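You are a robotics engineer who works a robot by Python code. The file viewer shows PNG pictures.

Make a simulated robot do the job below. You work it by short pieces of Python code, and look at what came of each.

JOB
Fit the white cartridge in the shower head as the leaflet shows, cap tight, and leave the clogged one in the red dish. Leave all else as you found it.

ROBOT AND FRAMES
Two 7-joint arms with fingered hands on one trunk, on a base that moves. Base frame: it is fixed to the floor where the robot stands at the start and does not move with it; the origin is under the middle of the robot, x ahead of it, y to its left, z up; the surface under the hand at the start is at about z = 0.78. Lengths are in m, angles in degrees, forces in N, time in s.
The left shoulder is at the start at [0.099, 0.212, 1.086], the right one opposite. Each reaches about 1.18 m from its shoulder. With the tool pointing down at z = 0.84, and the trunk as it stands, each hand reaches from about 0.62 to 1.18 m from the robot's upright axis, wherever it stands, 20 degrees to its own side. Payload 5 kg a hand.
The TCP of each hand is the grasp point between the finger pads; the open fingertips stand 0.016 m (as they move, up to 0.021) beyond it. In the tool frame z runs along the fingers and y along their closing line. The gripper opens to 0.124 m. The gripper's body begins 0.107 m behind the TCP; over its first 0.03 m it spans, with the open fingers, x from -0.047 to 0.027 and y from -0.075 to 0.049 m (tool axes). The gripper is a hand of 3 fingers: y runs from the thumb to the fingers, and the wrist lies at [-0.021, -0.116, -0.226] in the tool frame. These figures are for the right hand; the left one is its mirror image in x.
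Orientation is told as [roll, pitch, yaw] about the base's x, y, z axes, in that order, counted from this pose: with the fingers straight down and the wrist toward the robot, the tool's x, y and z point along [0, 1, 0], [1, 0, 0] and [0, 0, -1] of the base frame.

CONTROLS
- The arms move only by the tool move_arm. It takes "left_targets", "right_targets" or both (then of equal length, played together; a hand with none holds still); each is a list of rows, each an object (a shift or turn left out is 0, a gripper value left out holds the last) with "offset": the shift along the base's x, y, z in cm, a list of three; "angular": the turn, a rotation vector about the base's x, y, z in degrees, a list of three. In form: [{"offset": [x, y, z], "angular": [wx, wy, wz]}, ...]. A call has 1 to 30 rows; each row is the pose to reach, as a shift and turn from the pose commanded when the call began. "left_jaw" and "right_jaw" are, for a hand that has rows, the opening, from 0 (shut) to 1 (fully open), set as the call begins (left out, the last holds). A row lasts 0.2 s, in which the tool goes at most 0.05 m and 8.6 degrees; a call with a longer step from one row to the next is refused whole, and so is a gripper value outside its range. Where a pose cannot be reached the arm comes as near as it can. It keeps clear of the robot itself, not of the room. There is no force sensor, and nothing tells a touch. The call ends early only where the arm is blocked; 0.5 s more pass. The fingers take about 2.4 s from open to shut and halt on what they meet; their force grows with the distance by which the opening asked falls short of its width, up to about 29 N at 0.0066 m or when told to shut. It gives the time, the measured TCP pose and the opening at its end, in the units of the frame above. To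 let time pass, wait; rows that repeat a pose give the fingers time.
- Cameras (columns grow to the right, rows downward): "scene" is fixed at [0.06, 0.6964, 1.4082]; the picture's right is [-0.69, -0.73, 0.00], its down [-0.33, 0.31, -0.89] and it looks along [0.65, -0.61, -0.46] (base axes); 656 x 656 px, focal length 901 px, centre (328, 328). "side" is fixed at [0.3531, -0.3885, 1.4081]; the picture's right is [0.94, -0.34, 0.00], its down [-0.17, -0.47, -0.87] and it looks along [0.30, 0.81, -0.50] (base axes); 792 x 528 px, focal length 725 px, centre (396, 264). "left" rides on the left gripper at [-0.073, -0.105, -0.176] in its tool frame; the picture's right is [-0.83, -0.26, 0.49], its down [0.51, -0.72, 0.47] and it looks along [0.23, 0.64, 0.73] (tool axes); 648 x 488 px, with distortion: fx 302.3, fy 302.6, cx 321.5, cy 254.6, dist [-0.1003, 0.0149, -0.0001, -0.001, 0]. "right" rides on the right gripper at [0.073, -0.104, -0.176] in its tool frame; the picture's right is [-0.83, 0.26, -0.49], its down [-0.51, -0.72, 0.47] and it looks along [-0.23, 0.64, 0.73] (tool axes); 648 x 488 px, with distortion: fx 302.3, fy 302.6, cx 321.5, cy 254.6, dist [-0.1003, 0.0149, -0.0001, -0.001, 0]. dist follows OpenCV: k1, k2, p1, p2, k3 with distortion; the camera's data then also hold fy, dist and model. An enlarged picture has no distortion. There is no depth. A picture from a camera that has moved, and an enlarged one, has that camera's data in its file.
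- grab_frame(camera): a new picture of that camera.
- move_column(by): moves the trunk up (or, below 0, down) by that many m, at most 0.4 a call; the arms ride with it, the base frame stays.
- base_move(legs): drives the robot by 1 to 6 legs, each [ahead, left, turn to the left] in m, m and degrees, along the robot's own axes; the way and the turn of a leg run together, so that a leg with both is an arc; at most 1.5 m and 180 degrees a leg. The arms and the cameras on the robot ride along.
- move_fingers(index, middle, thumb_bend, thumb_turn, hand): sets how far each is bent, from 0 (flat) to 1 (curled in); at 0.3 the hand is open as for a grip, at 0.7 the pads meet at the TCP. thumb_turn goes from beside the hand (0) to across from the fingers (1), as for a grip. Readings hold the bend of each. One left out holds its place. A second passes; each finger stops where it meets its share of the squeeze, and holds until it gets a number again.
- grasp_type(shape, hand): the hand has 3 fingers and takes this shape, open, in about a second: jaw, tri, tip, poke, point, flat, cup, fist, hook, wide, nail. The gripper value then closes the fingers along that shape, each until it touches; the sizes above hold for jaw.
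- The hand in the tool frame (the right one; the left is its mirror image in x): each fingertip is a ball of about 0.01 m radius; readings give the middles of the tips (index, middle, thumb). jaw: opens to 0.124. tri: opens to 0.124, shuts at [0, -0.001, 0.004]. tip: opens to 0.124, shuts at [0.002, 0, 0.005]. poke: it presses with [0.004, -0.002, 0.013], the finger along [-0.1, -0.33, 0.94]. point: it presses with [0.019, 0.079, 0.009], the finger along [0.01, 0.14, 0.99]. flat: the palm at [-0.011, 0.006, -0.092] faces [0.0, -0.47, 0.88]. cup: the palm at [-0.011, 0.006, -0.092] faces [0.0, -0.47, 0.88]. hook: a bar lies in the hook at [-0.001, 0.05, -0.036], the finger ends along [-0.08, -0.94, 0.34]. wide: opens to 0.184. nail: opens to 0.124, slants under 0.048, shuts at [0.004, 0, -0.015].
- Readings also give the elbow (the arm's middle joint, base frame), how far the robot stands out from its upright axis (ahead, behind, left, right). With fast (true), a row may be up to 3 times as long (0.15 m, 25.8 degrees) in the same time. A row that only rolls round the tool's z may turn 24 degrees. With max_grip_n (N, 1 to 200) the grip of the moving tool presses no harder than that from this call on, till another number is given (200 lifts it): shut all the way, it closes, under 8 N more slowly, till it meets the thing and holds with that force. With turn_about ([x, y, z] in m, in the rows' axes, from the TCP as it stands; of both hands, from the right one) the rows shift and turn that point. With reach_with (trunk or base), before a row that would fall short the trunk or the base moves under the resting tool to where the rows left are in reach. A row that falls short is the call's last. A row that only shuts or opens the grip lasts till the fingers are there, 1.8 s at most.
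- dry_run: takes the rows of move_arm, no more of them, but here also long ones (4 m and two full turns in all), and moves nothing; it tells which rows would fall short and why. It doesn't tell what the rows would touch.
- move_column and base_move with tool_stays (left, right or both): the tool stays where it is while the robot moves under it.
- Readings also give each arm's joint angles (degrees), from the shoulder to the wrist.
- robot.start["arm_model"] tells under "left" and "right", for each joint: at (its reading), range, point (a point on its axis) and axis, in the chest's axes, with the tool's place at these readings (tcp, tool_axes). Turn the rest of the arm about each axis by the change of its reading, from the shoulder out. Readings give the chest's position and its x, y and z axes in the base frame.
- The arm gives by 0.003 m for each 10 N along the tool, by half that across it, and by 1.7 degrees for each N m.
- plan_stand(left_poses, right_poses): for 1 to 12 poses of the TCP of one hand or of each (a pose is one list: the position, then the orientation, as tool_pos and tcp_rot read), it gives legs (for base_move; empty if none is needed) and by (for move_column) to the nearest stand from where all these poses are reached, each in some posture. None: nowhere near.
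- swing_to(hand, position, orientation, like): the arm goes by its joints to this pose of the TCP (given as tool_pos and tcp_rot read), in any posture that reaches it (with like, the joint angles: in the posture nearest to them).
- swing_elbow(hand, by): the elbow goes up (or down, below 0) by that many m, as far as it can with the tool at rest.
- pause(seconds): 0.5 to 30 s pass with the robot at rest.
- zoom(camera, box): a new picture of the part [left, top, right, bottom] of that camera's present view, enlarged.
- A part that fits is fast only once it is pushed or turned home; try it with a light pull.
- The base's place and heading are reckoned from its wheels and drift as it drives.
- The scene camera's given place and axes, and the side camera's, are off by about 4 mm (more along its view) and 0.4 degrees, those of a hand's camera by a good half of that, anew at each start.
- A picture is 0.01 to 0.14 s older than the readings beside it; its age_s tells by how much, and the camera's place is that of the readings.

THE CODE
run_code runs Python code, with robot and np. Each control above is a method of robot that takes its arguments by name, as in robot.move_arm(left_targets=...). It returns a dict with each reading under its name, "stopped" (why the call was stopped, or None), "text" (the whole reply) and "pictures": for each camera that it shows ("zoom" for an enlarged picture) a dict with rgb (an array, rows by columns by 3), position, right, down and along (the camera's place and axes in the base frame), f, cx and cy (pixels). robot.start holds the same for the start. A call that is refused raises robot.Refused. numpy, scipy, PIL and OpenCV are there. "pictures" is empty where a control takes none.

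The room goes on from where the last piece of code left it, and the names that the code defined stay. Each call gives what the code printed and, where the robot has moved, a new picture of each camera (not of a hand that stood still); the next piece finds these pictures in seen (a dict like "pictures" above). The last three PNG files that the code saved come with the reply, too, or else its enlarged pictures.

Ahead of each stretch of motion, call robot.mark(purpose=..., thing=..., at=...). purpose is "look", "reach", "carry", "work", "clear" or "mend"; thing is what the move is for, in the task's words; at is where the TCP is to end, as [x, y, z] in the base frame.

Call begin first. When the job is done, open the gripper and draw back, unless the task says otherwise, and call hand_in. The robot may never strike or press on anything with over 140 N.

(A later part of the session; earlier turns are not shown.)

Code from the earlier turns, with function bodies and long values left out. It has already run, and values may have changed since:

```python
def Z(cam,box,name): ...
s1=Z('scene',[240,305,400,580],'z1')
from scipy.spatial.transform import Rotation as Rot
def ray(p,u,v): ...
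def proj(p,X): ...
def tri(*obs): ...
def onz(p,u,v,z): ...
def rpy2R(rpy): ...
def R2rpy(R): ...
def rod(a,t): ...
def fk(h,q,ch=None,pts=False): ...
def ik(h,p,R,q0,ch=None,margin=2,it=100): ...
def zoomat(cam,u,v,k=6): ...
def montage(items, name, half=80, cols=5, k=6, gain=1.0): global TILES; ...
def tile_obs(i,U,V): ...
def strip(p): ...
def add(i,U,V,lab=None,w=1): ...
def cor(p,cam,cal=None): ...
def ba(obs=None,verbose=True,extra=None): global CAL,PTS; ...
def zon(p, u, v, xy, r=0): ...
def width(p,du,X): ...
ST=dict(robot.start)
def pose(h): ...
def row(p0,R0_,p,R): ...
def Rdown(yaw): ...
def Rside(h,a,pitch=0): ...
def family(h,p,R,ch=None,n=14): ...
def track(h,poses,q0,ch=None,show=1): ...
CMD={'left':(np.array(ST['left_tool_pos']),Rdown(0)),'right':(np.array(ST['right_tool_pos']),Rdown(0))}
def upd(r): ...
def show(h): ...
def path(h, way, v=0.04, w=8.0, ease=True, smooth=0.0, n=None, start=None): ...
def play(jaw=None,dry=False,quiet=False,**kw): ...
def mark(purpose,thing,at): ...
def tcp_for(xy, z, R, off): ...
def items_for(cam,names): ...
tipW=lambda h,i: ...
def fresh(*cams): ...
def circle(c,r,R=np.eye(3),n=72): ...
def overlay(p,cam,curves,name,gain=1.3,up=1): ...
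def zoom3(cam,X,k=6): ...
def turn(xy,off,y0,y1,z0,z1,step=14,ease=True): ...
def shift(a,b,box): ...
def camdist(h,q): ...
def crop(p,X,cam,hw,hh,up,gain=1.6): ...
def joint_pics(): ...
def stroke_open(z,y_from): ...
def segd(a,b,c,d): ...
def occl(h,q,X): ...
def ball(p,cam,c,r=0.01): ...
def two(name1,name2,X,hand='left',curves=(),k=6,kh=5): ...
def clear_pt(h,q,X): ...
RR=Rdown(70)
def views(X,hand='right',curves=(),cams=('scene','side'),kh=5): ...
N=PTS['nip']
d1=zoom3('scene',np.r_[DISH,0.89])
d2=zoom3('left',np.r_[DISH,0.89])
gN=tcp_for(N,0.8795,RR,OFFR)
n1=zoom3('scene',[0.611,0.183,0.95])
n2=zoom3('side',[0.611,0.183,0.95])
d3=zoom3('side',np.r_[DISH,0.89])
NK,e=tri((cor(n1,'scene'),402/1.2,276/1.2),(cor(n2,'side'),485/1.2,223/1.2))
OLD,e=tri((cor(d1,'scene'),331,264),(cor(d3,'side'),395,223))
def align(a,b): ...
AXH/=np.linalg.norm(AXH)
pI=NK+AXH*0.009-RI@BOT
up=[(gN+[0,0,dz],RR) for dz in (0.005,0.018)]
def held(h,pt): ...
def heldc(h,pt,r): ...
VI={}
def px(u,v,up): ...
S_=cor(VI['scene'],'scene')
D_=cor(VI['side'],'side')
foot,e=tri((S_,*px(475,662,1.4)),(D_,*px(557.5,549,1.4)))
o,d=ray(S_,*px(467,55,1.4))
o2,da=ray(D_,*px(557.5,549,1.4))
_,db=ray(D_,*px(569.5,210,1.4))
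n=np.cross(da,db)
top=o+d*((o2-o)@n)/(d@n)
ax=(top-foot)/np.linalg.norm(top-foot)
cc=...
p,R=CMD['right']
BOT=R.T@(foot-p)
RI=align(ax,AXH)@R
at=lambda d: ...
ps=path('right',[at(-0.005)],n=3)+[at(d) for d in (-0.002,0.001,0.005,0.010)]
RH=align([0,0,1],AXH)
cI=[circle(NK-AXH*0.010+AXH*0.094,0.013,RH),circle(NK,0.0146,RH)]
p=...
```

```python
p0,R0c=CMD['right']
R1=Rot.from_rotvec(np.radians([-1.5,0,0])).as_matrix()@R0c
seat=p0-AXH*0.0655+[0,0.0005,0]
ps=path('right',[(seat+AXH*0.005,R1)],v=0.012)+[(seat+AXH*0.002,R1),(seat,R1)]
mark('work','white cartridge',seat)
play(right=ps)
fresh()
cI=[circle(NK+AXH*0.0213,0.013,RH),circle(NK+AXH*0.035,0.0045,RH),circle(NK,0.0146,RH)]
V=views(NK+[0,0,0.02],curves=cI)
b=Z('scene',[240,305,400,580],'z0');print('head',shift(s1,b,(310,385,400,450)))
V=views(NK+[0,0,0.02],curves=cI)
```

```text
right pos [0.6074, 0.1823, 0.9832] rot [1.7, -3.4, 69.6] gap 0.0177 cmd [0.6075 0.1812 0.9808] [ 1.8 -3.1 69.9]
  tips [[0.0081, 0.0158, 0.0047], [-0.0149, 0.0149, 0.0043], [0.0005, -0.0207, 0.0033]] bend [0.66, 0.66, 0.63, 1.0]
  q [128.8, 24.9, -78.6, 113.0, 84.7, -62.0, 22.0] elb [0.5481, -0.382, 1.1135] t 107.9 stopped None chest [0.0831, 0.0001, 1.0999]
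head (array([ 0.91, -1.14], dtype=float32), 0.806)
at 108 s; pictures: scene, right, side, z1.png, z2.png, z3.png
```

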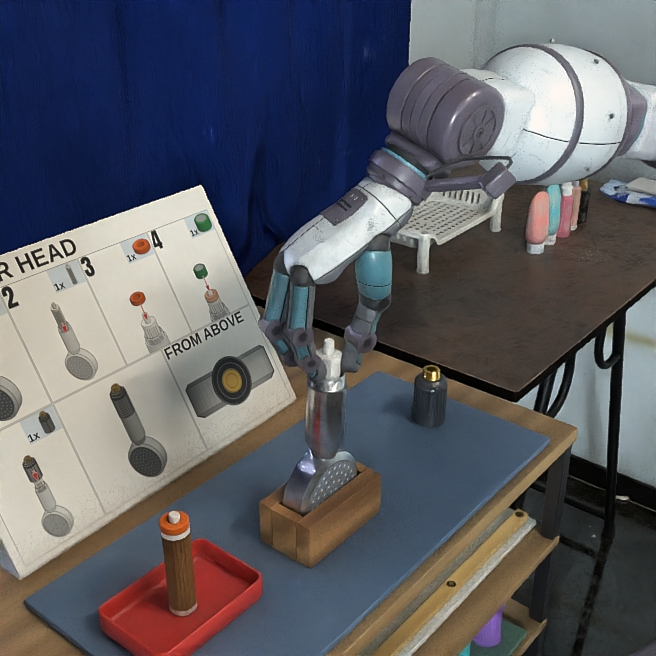

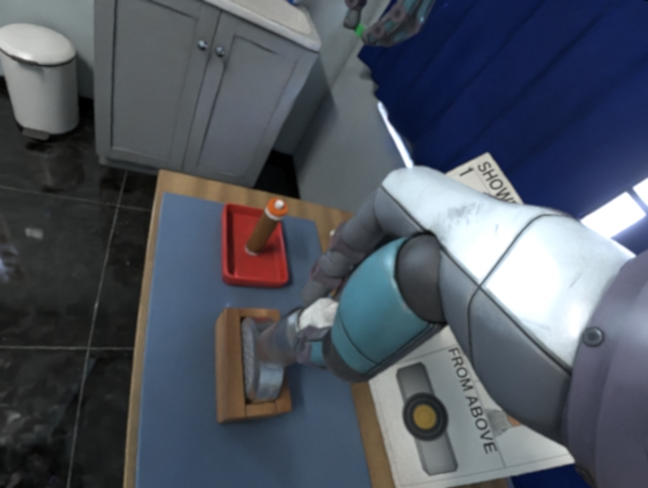

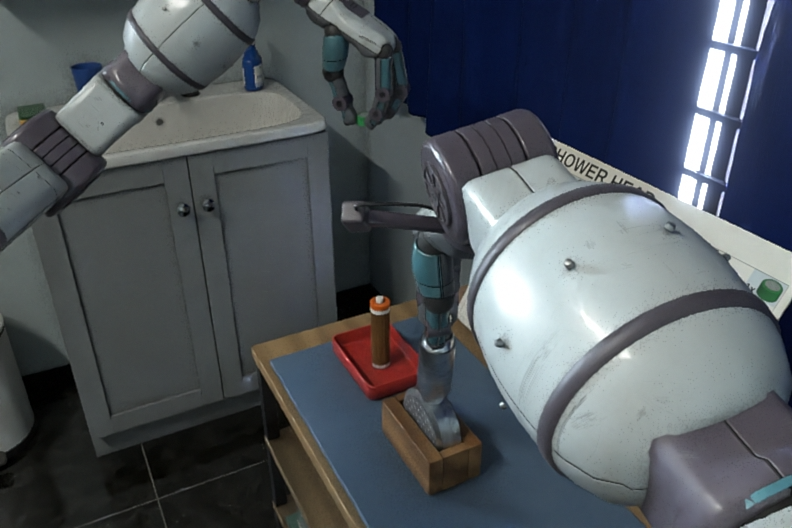

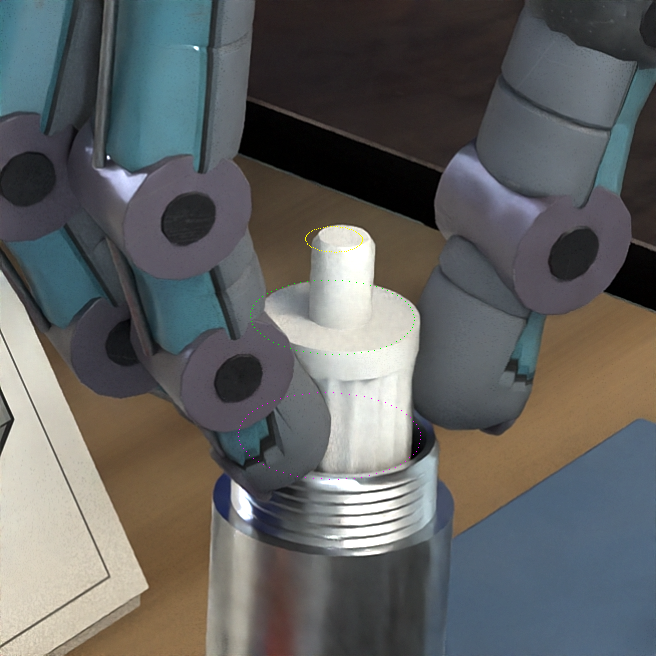

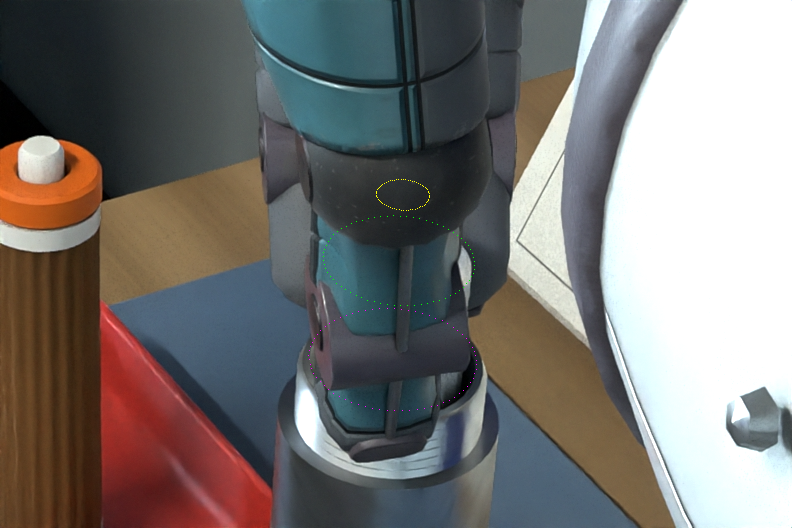

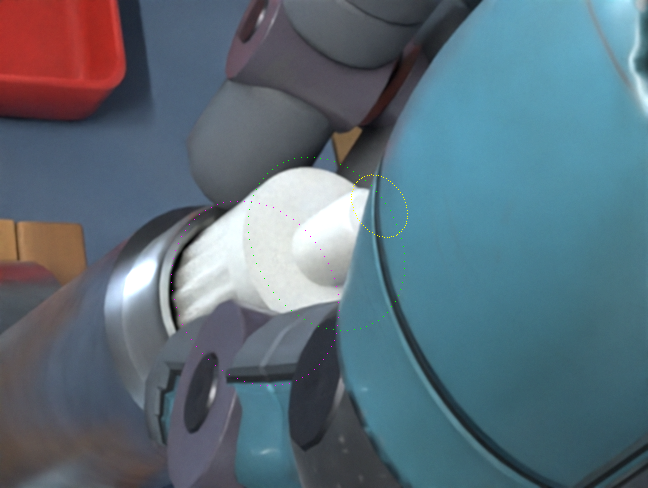

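```python
mark('clear','white cartridge',seat+[0,0,0.05])
play(right=[(seat+[0,0,0.002],R1)]*3,jaw=0.37,quiet=True)
def tiltx(R,deg): return R@Rot.from_rotvec(np.radians([deg,0,0])).as_matrix()
RG=tiltx(Rdown(34),-2.0)
print('thumb/finger height',(RG@[0,-0.021,0.0038])[2],(RG@[0,0.017,0.005])[2])
RINGC=np.r_[OLD[:2],0.8928]
gR=RINGC-RG@np.array([-0.0038,0.0003,0.0046])
up=[(seat+[0,0,dz],R1) for dz in (0.010,0.028)]
ps=up+path('right',[(seat+[0,0.003,0.062],Rdown(68)),(np.array([0.607,0.27,1.03]),Rdown(52)),(gR+[0,-0.004,0.065],RG),(gR+[0,0,0.018],RG)],start=up[-1],smooth=0.45,v=0.035,w=7)+[(gR+[0,0,dz],RG) for dz in (0.009,0.003,0)]
for p,R in ps: print(np.round(p,3),np.round(R2rpy(R),1))
```

```text
thumb/finger height -0.004530574573425084 -0.004403662691152962
[0.607 0.181 0.991] [ 1.8 -3.1 69.9]
[0.607 0.181 1.009] [ 1.8 -3.1 69.9]
[0.607 0.182 1.018] [ 1.4 -2.3 69.4]
[0.607 0.189 1.039] [ 0.   0.  67.7]
[0.607 0.221 1.037] [ 0.   0.  61.1]
[0.607 0.256 1.032] [ 0.   0.  54.6]
[0.607 0.287 1.018] [-0.  -0.4 48.7]
[0.607 0.316 0.997] [-0.1 -1.  43.3]
[0.607 0.345 0.977] [-0.1 -1.6 37.8]
[0.607 0.366 0.951] [-0. -2. 34.]
[0.607 0.369 0.924] [-0. -2. 34.]
[0.607 0.369 0.915] [-0. -2. 34.]
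[0.607 0.369 0.906] [-0. -2. 34.]
[0.607 0.369 0.9  ] [-0. -2. 34.]
[0.607 0.369 0.897] [-0. -2. 34.]
at 109 s; pictures: scene, right, side
```

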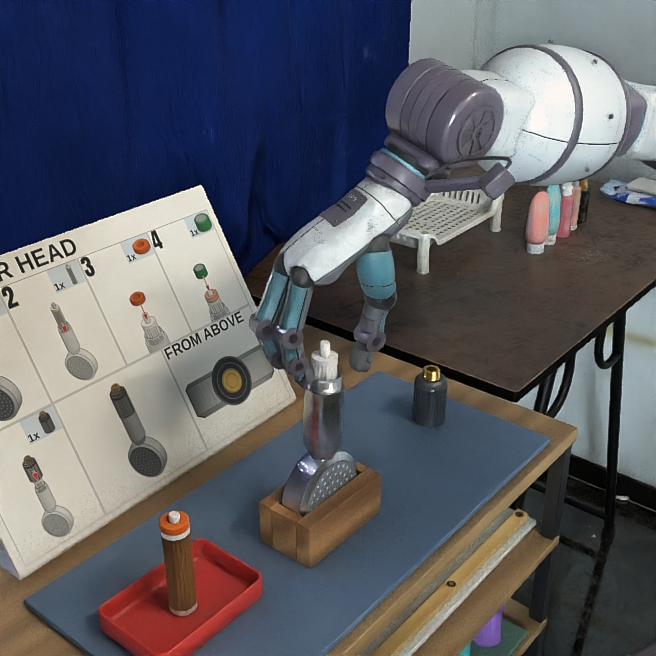

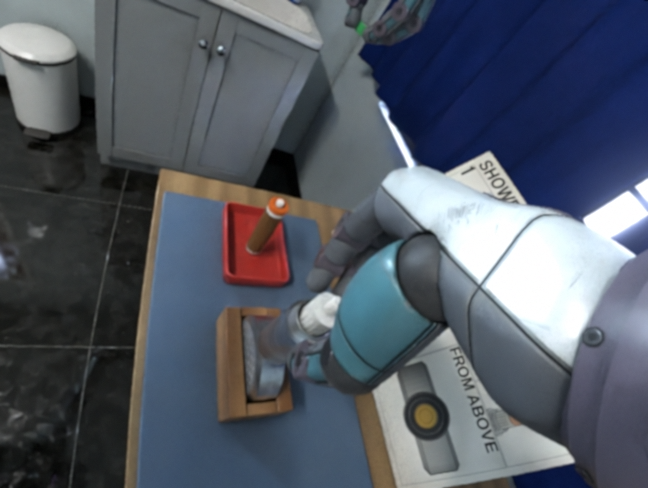

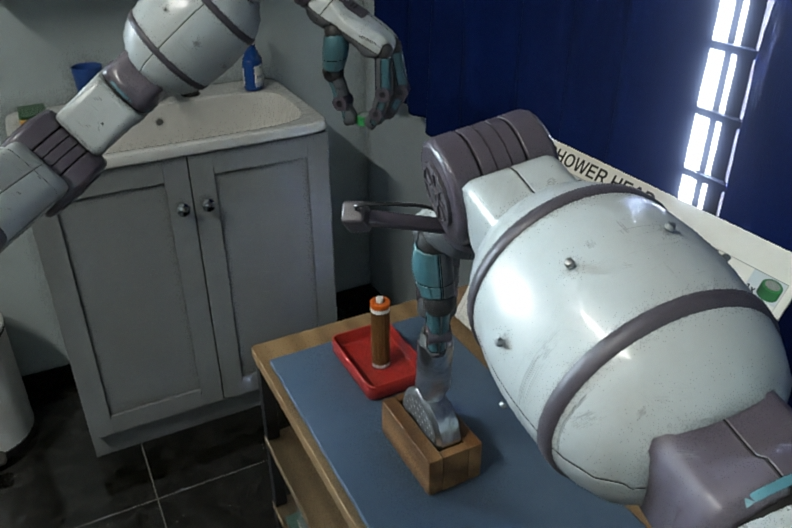

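```python
cl=clear_pt('right',[132.3,-3.8,-92.3,97.4,61.2,-75.5,74.3],np.array([0.61,0.186,1.003]));print(cl)
assert cl.min()>0.03
mark('reach','orange ring',gR)
play(right=ps,jaw=0.35)
fresh()
rc=[circle(np.r_[OLD[:2],0.8947],0.013),circle(np.r_[OLD[:2],0.8872],0.013)]
def tipballs(p,cam,h,cmd=True):
    P,R=CMD[h] if cmd else pose(h)
    return [ball(p,cam,P+R@np.array(t)) for t in ST[h+'_fingertips']]
for i,c in enumerate(('scene','left')):
    p=zoom3(c,RINGC,6);overlay(p,c,rc+tipballs(p,c,'right'),'z%d'%(i+1),1.5,1.3)
w1=zoom3('scene',[0.61,0.186,0.985]);overlay(w1,'scene',cI,'z3',1.2)
```

```text
[0.298 0.058 0.109 0.21 ]
right pos [0.6071, 0.3696, 0.8968] rot [-0.2, -2.2, 33.9] gap 0.0441 cmd [0.6066 0.3694 0.8974] [-0. -2. 34.]
  tips [[0.009, 0.0322, 0.0056], [-0.0151, 0.0308, 0.0041], [0.0006, -0.0324, 0.0047]] bend [0.56, 0.56, 0.56, 1.0]
  q [133.7, -2.5, -92.8, 99.7, 59.1, -73.0, 75.1] elb [0.5724, -0.1531, 1.1454] t 112.6 stopped None chest [0.0827, -0.0007, 1.0968]
at 113 s; pictures: scene, right, side, z1.png, z2.png, z3.png
```

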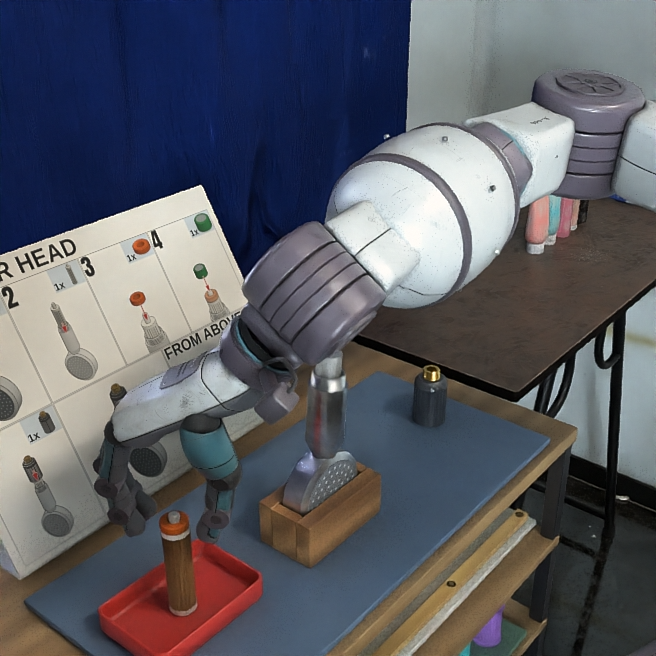

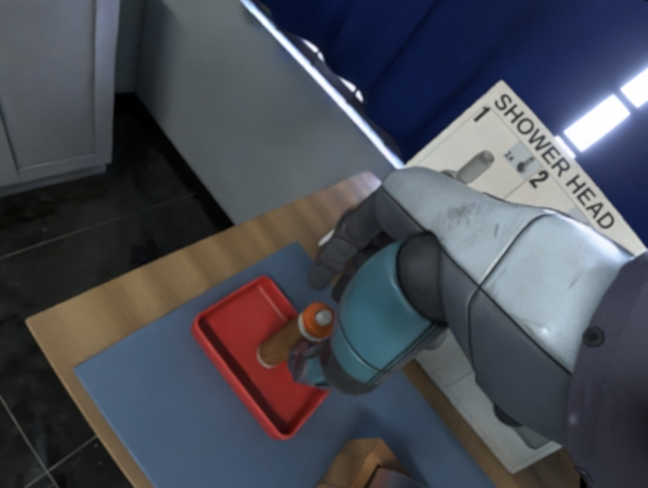

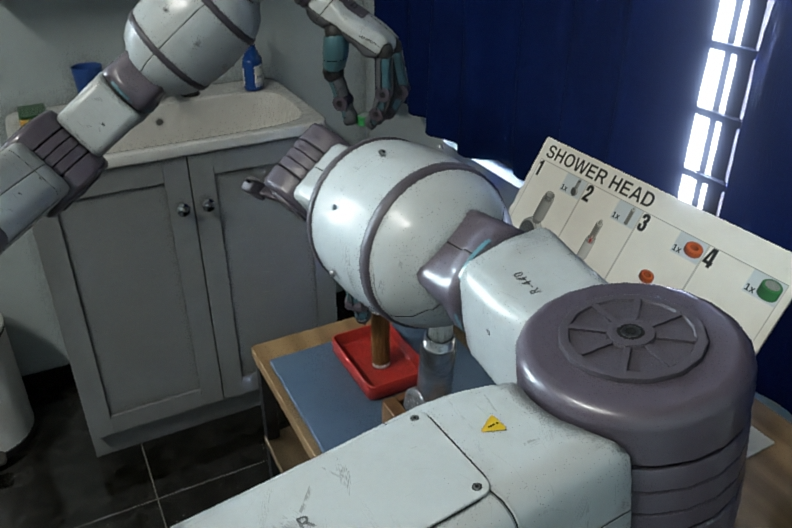

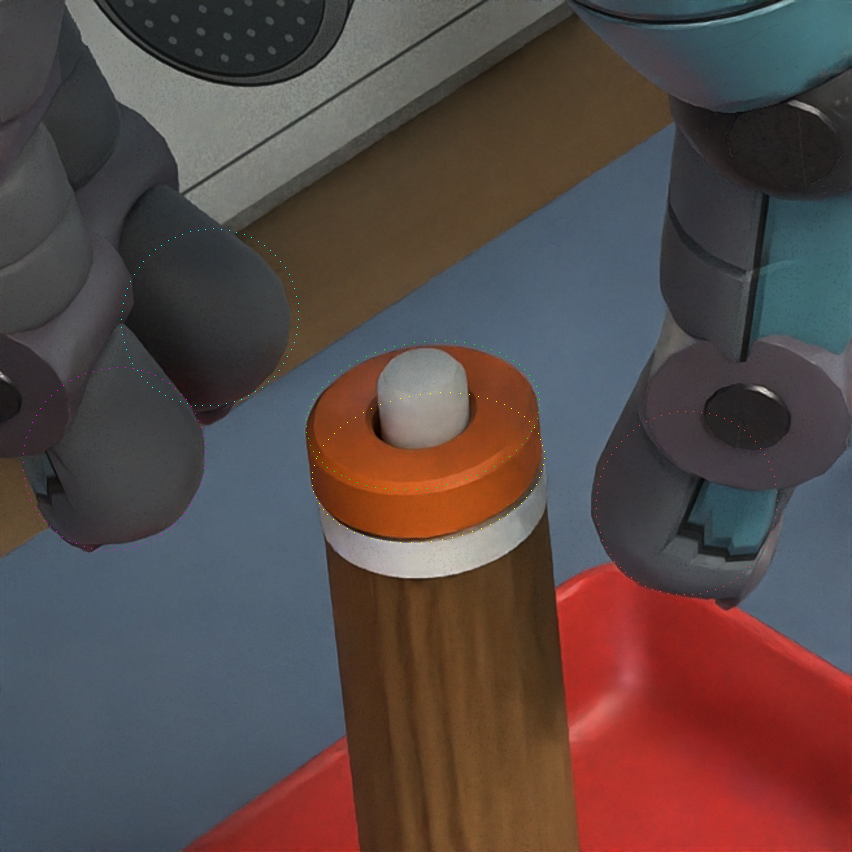

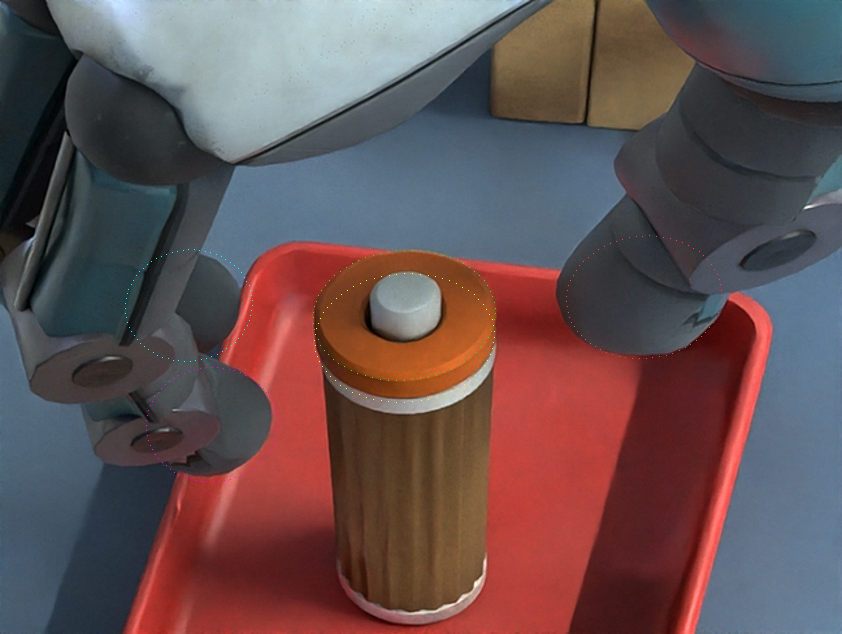

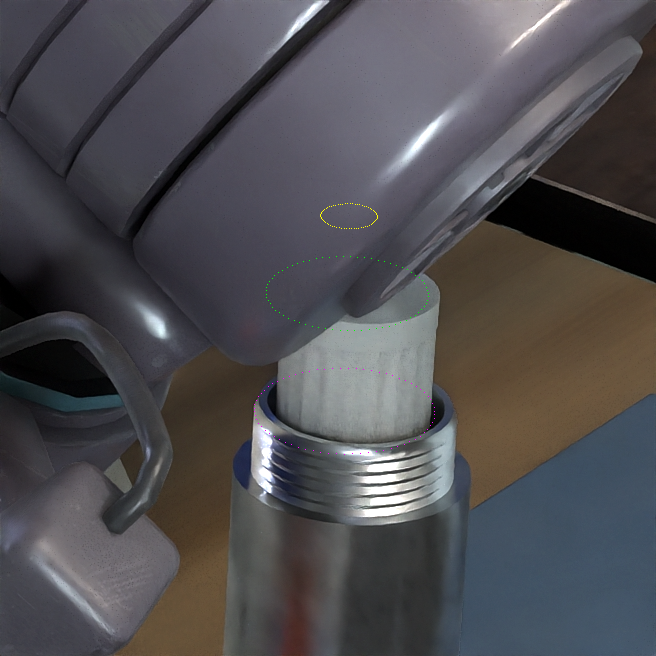

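```python
play(right=[(gR,RG)],jaw=0.0,max_grip_n=4)
mark('carry','orange ring',[0.607,0.182,0.999])
play(right=[(gR+[0,0,dz],RG) for dz in (0.002,0.005,0.009,0.013)])
fresh()
for i,c in enumerate(('scene','left','right')):
    p=zoom3(c,RINGC+[0,0,.005],6);overlay(p,c,rc,'z%d'%(i+1),1.5,1.3)
```

```text
right pos [0.6073, 0.3695, 0.8968] rot [-0.2, -2.2, 33.8] gap 0.0184 cmd [0.6066 0.3694 0.8974] [-0. -2. 34.]
  tips [[0.0097, 0.0173, 0.0061], [-0.0155, 0.018, 0.0046], [0.0001, -0.0219, 0.0041]] bend [0.65, 0.64, 0.63, 1.0]
  q [133.7, -2.5, -92.7, 99.7, 59.1, -73.0, 75.1] elb [0.5724, -0.1531, 1.1454] t 114.3 stopped None chest [0.0829, -0.0007, 1.0967]
right pos [0.6069, 0.37, 0.9092] rot [-0.2, -2.0, 33.8] gap 0.0185 cmd [0.6066 0.3694 0.9104] [-0. -2. 34.]
  tips [[0.0097, 0.0173, 0.0061], [-0.0163, 0.0175, 0.0033], [0.0001, -0.0219, 0.0041]] bend [0.66, 0.65, 0.63, 1.0]
  q [134.3, -2.4, -91.7, 99.7, 60.1, -73.7, 74.5] elb [0.5734, -0.1563, 1.151] t 115.5 stopped None chest [0.0828, -0.0007, 1.0968]
at 116 s; pictures: scene, right, side, z1.png, z2.png, z3.png
```

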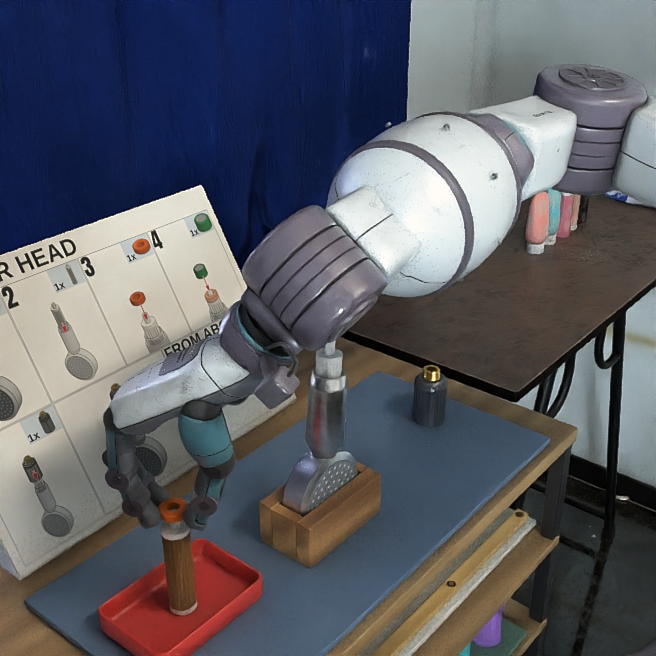

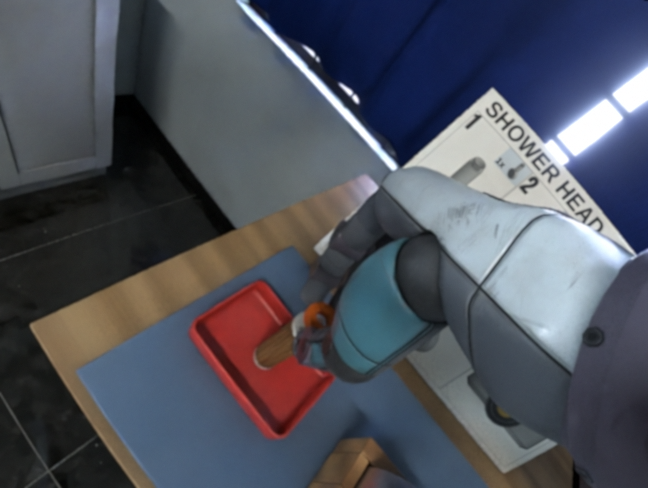

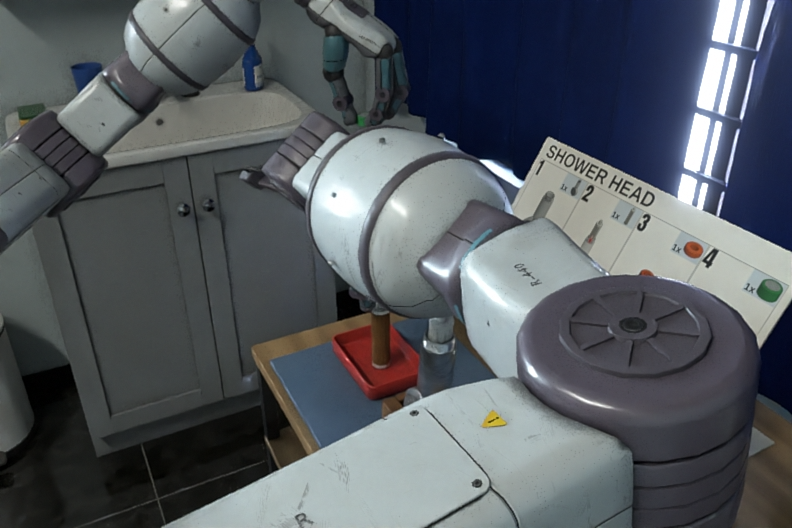

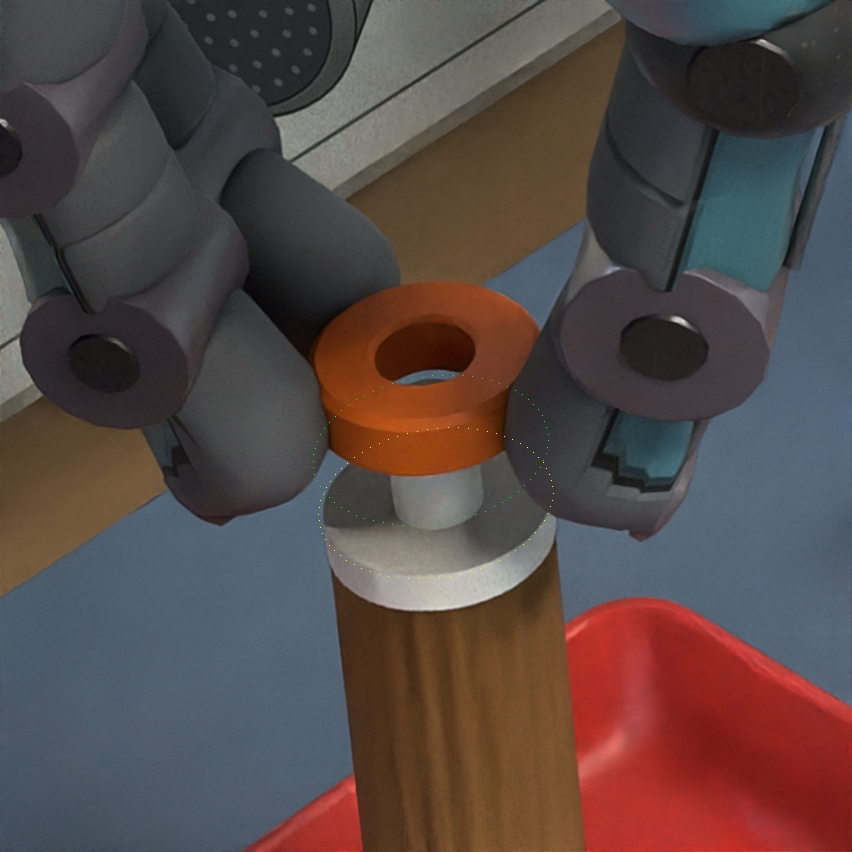

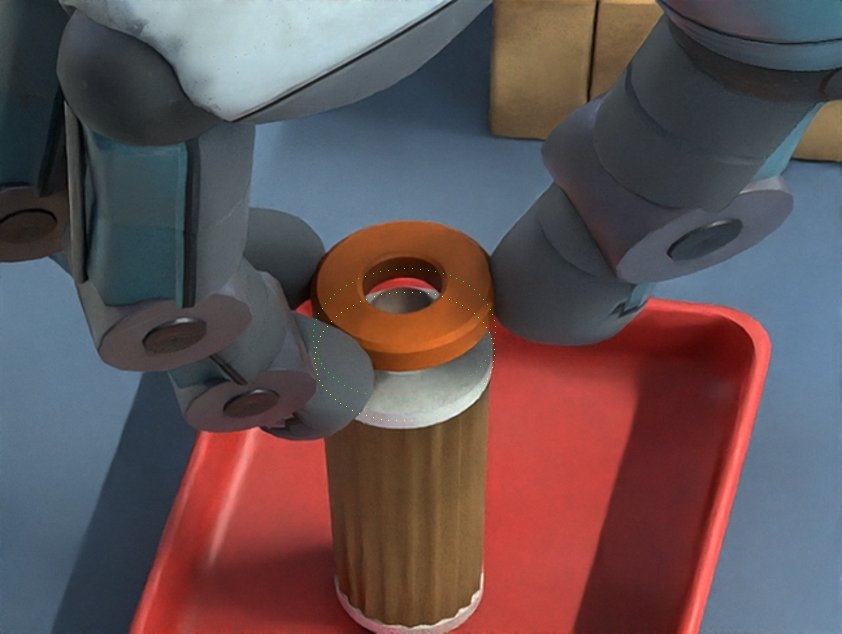

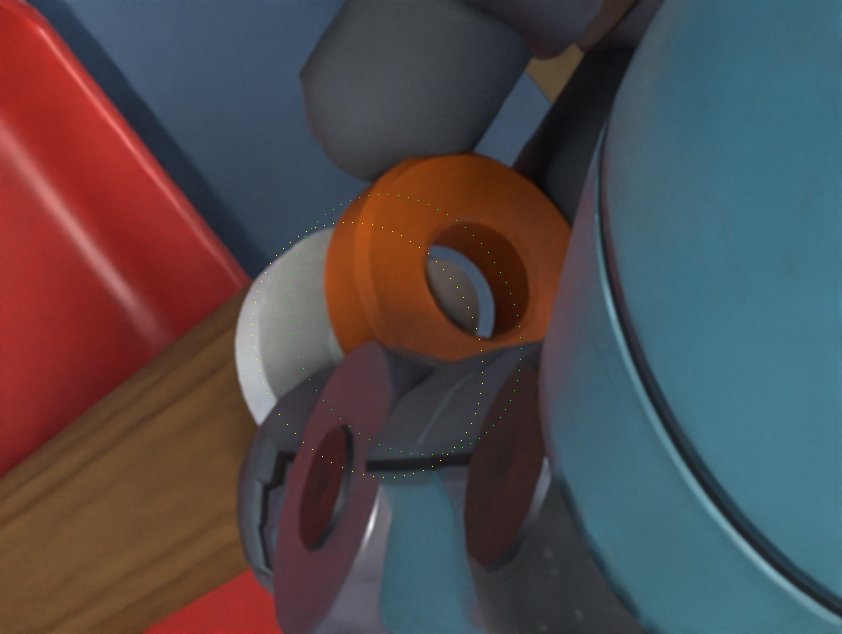

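```python
RINGT=RG.T@(np.r_[OLD[:2]+[0.0003,0.0003],0.8947]-gR)  # ring's top centre in the tool frame
print(RINGT)
X=np.array([0.611,0.179,0.99])
W={}
for i,c in enumerate(('scene','left','side')):
    W[c]=zoom3(c,X,6);overlay(W[c],c,cI,'z%d'%(i+1),1.2,1)
```

```text
[-0.0037  0.0008  0.0027]
at 116 s; pictures: z1.png, z2.png, z3.png
```

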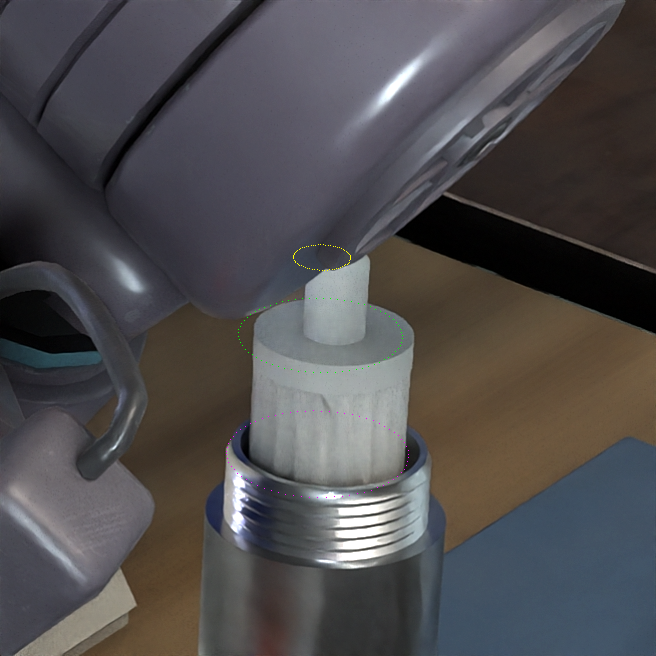

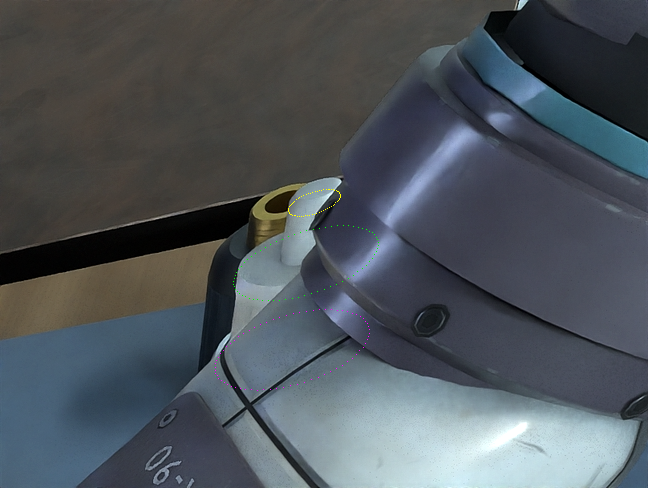

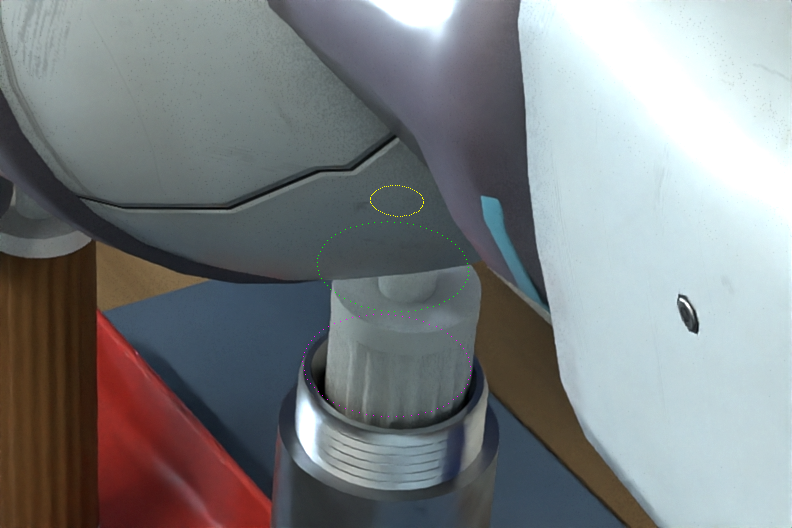

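```python
SH,e=tri((cor(W['scene'],'scene'),334,329),(cor(W['side'],'side'),406,289));print('shoulder',SH,e)
NK2,e=tri((cor(W['scene'],'scene'),329,450),(cor(W['side'],'side'),392,379));print('neck',NK2,e)
AXN=np.array([0.012,-0.075,1.0]);AXN/=np.linalg.norm(AXN)
TOP=SH+AXN*0.0137;print(TOP)
RP=align([0,0,1],AXN*0.75+np.array([0,0,0.25]))@tiltx(Rdown(38),-2.0)
hov=TOP+AXN*(0.005+0.0075)-RP@RINGT
p0,_=CMD['right']
ps=path('right',[(p0+[0,0,0.035],RG),(np.array([0.607,0.29,1.025]),RP),(hov+[0,0.015,0.022],RP),(hov,RP)],smooth=0.5,v=0.03)
for p,R in ps: print(np.round(p,3))
play(right=ps)
fresh()
RN=align([0,0,1],AXN)
cR=[circle(TOP,0.0042,RN),circle(SH,0.013,RN),circle(held('right',RINGT),0.00575,RP@RG.T),circle(held('right',RINGT),0.012,RP@RG.T)]
W={}
for i,c in enumerate(('scene','left','right')):
    W[c]=zoom3(c,TOP,6);overlay(W[c],c,cR,'z%d'%(i+1),1.3,1.5)
```

```text
shoulder [0.6121 0.1761 0.9874] [0.0006, 0.0006]
neck [0.611  0.1785 0.9669] [0.0003, 0.0003]
[0.6122 0.1751 1.0011]
[0.607 0.369 0.916]
[0.607 0.369 0.934]
[0.607 0.358 0.957]
[0.607 0.338 0.977]
[0.607 0.318 0.997]
[0.607 0.297 1.017]
[0.607 0.272 1.027]
[0.608 0.244 1.031]
[0.609 0.216 1.035]
[0.609 0.191 1.034]
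[0.609 0.18  1.021]
[0.609 0.176 1.016]
right pos [0.6083, 0.1774, 1.0158] rot [2.7, -3.4, 37.9] gap 0.0191 cmd [0.6094 0.1764 1.0164] [ 2.9 -3.6 37.9]
  tips [[0.0097, 0.0173, 0.0061], [-0.0163, 0.0175, 0.0033], [0.001, -0.0212, 0.0044]] bend [0.66, 0.65, 0.63, 1.0]
  q [137.8, 23.1, -82.2, 118.1, 71.4, -72.9, 62.9] elb [0.5445, -0.3665, 1.1795] t 118.4 stopped None chest [0.0825, -0.0001, 1.0954]
at 118 s; pictures: scene, right, side, z1.png, z2.png, z3.png
```

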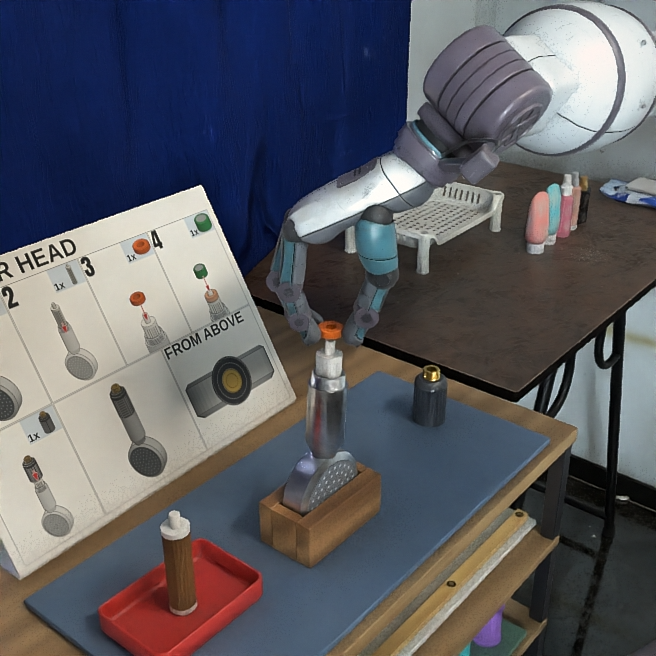

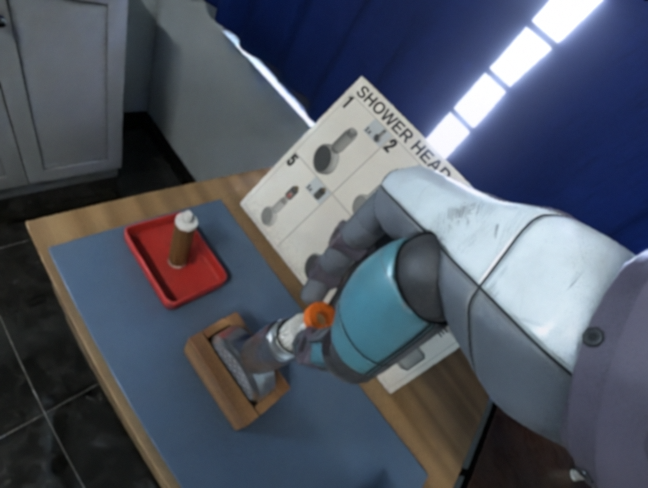

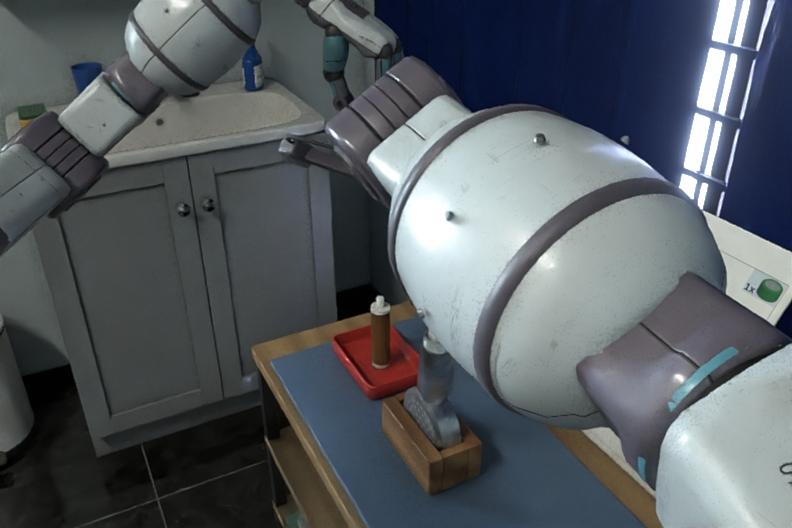

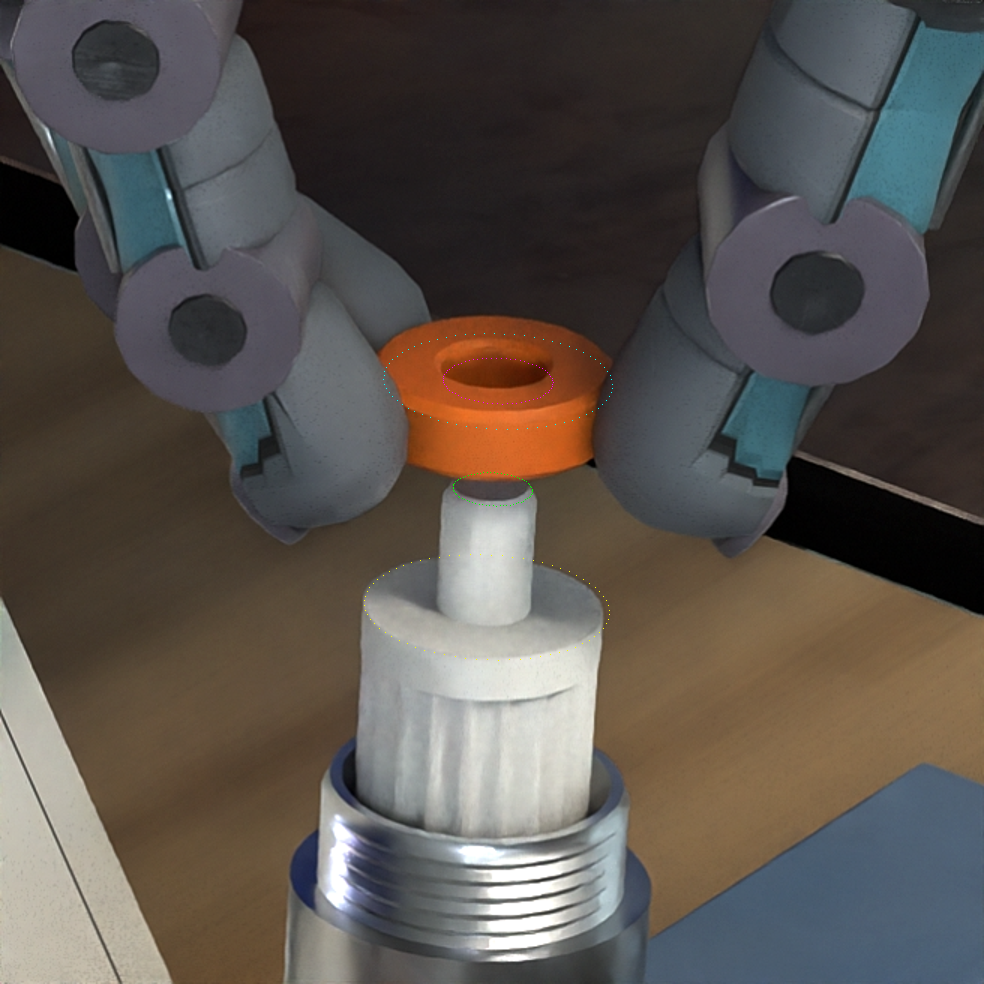

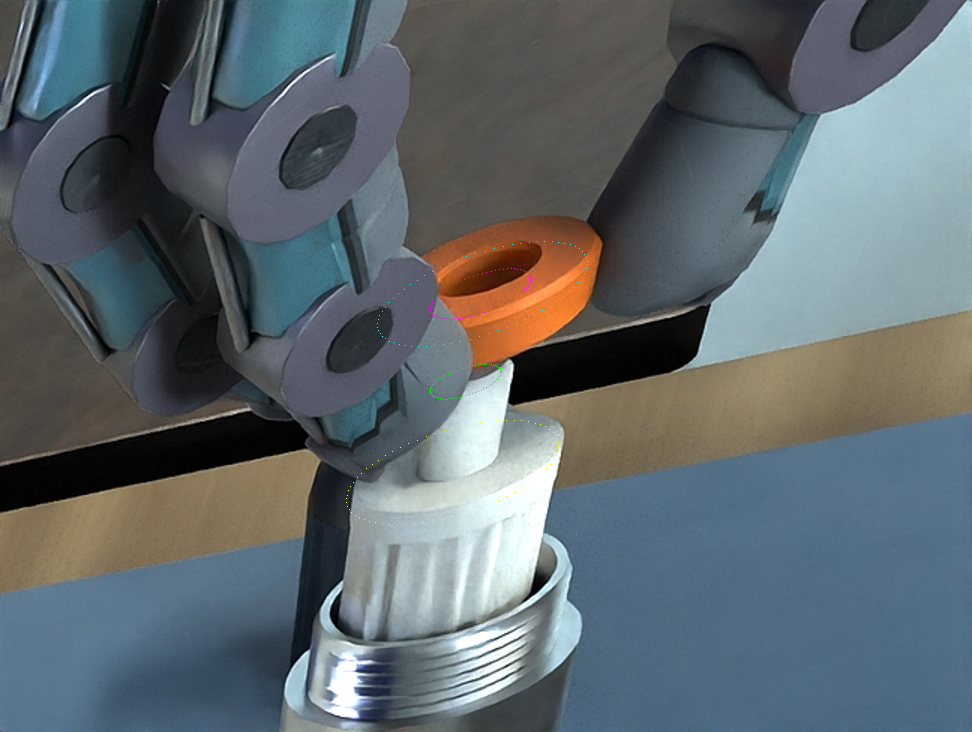

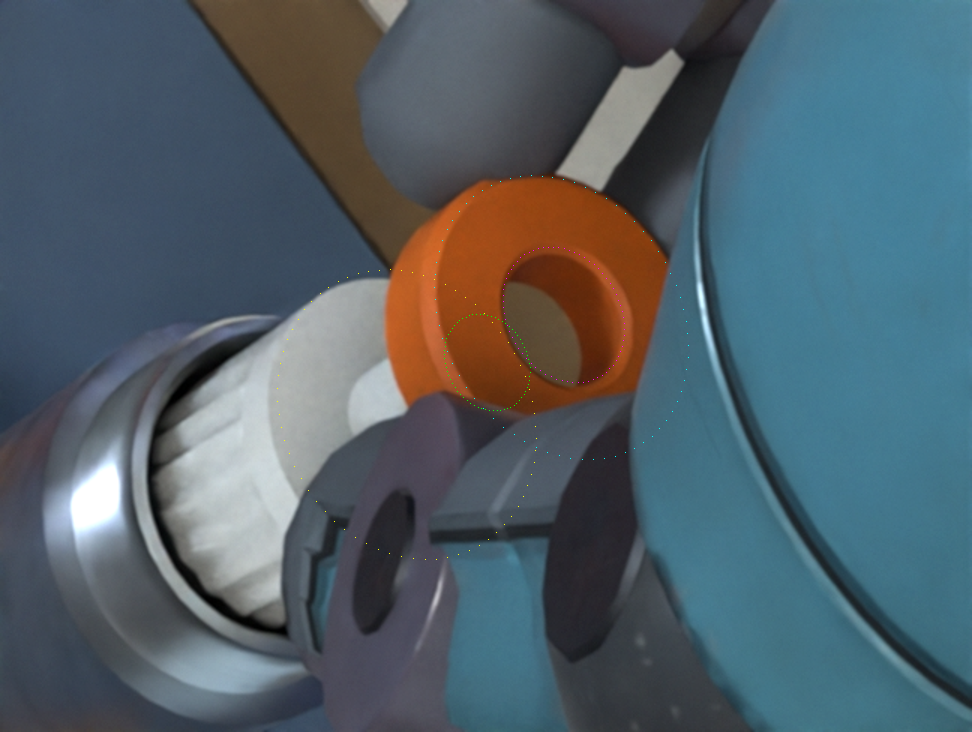

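```python
Q={c:cor(W[c],c) for c in W}
def T3(up,**uv): return tri(*[(Q[c],*px(*v,up)) for c,v in uv.items()])
ring,e=T3(1.5,scene=(494,363),left=(490,269),right=(568,320));print('ring',ring,e)
u,v=proj(Q['right'],SH);u=(u+.5)*1.5-.5;v=(v+.5)*1.5-.5;print(u,v)
sh,e=T3(1.5,scene=(483,608),left=(457,465),right=(u-8,v+8));print('shoulder',sh,e)
ring2,e=T3(1.5,scene=(494,363),left=(490,269));sh2,e2=T3(1.5,scene=(483,608),left=(457,465));tp,e3=T3(1.5,scene=(489,487),left=(472,377));print(ring2,sh2,tp,e,e2,e3)
for r_,s_ in((ring,sh),(ring2,sh2)):
    d=r_-s_;print('off axis',d-(d@AXN)*AXN,'height',d@AXN)
```

```text
ring [0.6118 0.1738 1.0158] [0.0011, 0.0008, 0.001]
410.15693249311965 410.99784069864825
shoulder [0.6114 0.1761 0.9877] [0.0009, 0.0006, 0.0007]
[0.6113 0.1756 1.0171] [0.6111 0.1774 0.9887] [0.6112 0.1766 1.0024] [0.0006, 0.0006] [0.0005, 0.0005] [0.0001, 0.0001]
off axis [ 0.     -0.0002 -0.    ] height 0.028191049920974338
off axis [-0.0001  0.0003  0.    ] height 0.028484034332304935
at 118 s; pictures: none, as the robot has not moved
```

```python
mark('work','orange ring',hov-AXN*0.0216)
play(right=[(hov-AXN*d,RP) for d in (0.002,0.0045,0.007,0.0095,0.0125,0.016,0.019,0.0216)])
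fresh()
cR=[circle(TOP,0.0042,RN),circle(SH,0.013,RN)]
for i,c in enumerate(('scene','left','right')):
    W[c]=zoom3(c,TOP-[0,0,.008],6);overlay(W[c],c,cR,'z%d'%(i+1),1.3,1.3)
```

```text
right pos [0.6107, 0.179, 0.9948] rot [2.7, -3.5, 37.9] gap 0.0192 cmd [0.6092 0.178  0.9948] [ 2.9 -3.6 37.9]
  tips [[0.0097, 0.0173, 0.0061], [-0.0163, 0.0175, 0.0033], [-0.0004, -0.0211, 0.0026]] bend [0.66, 0.65, 0.63, 1.0]
  q [136.1, 23.1, -83.7, 119.0, 68.7, -72.1, 64.0] elb [0.5459, -0.3651, 1.171] t 120.2 stopped None chest [0.0821, 0.0001, 1.0983]
at 120 s; pictures: scene, right, side, z1.png, z2.png, z3.png
```

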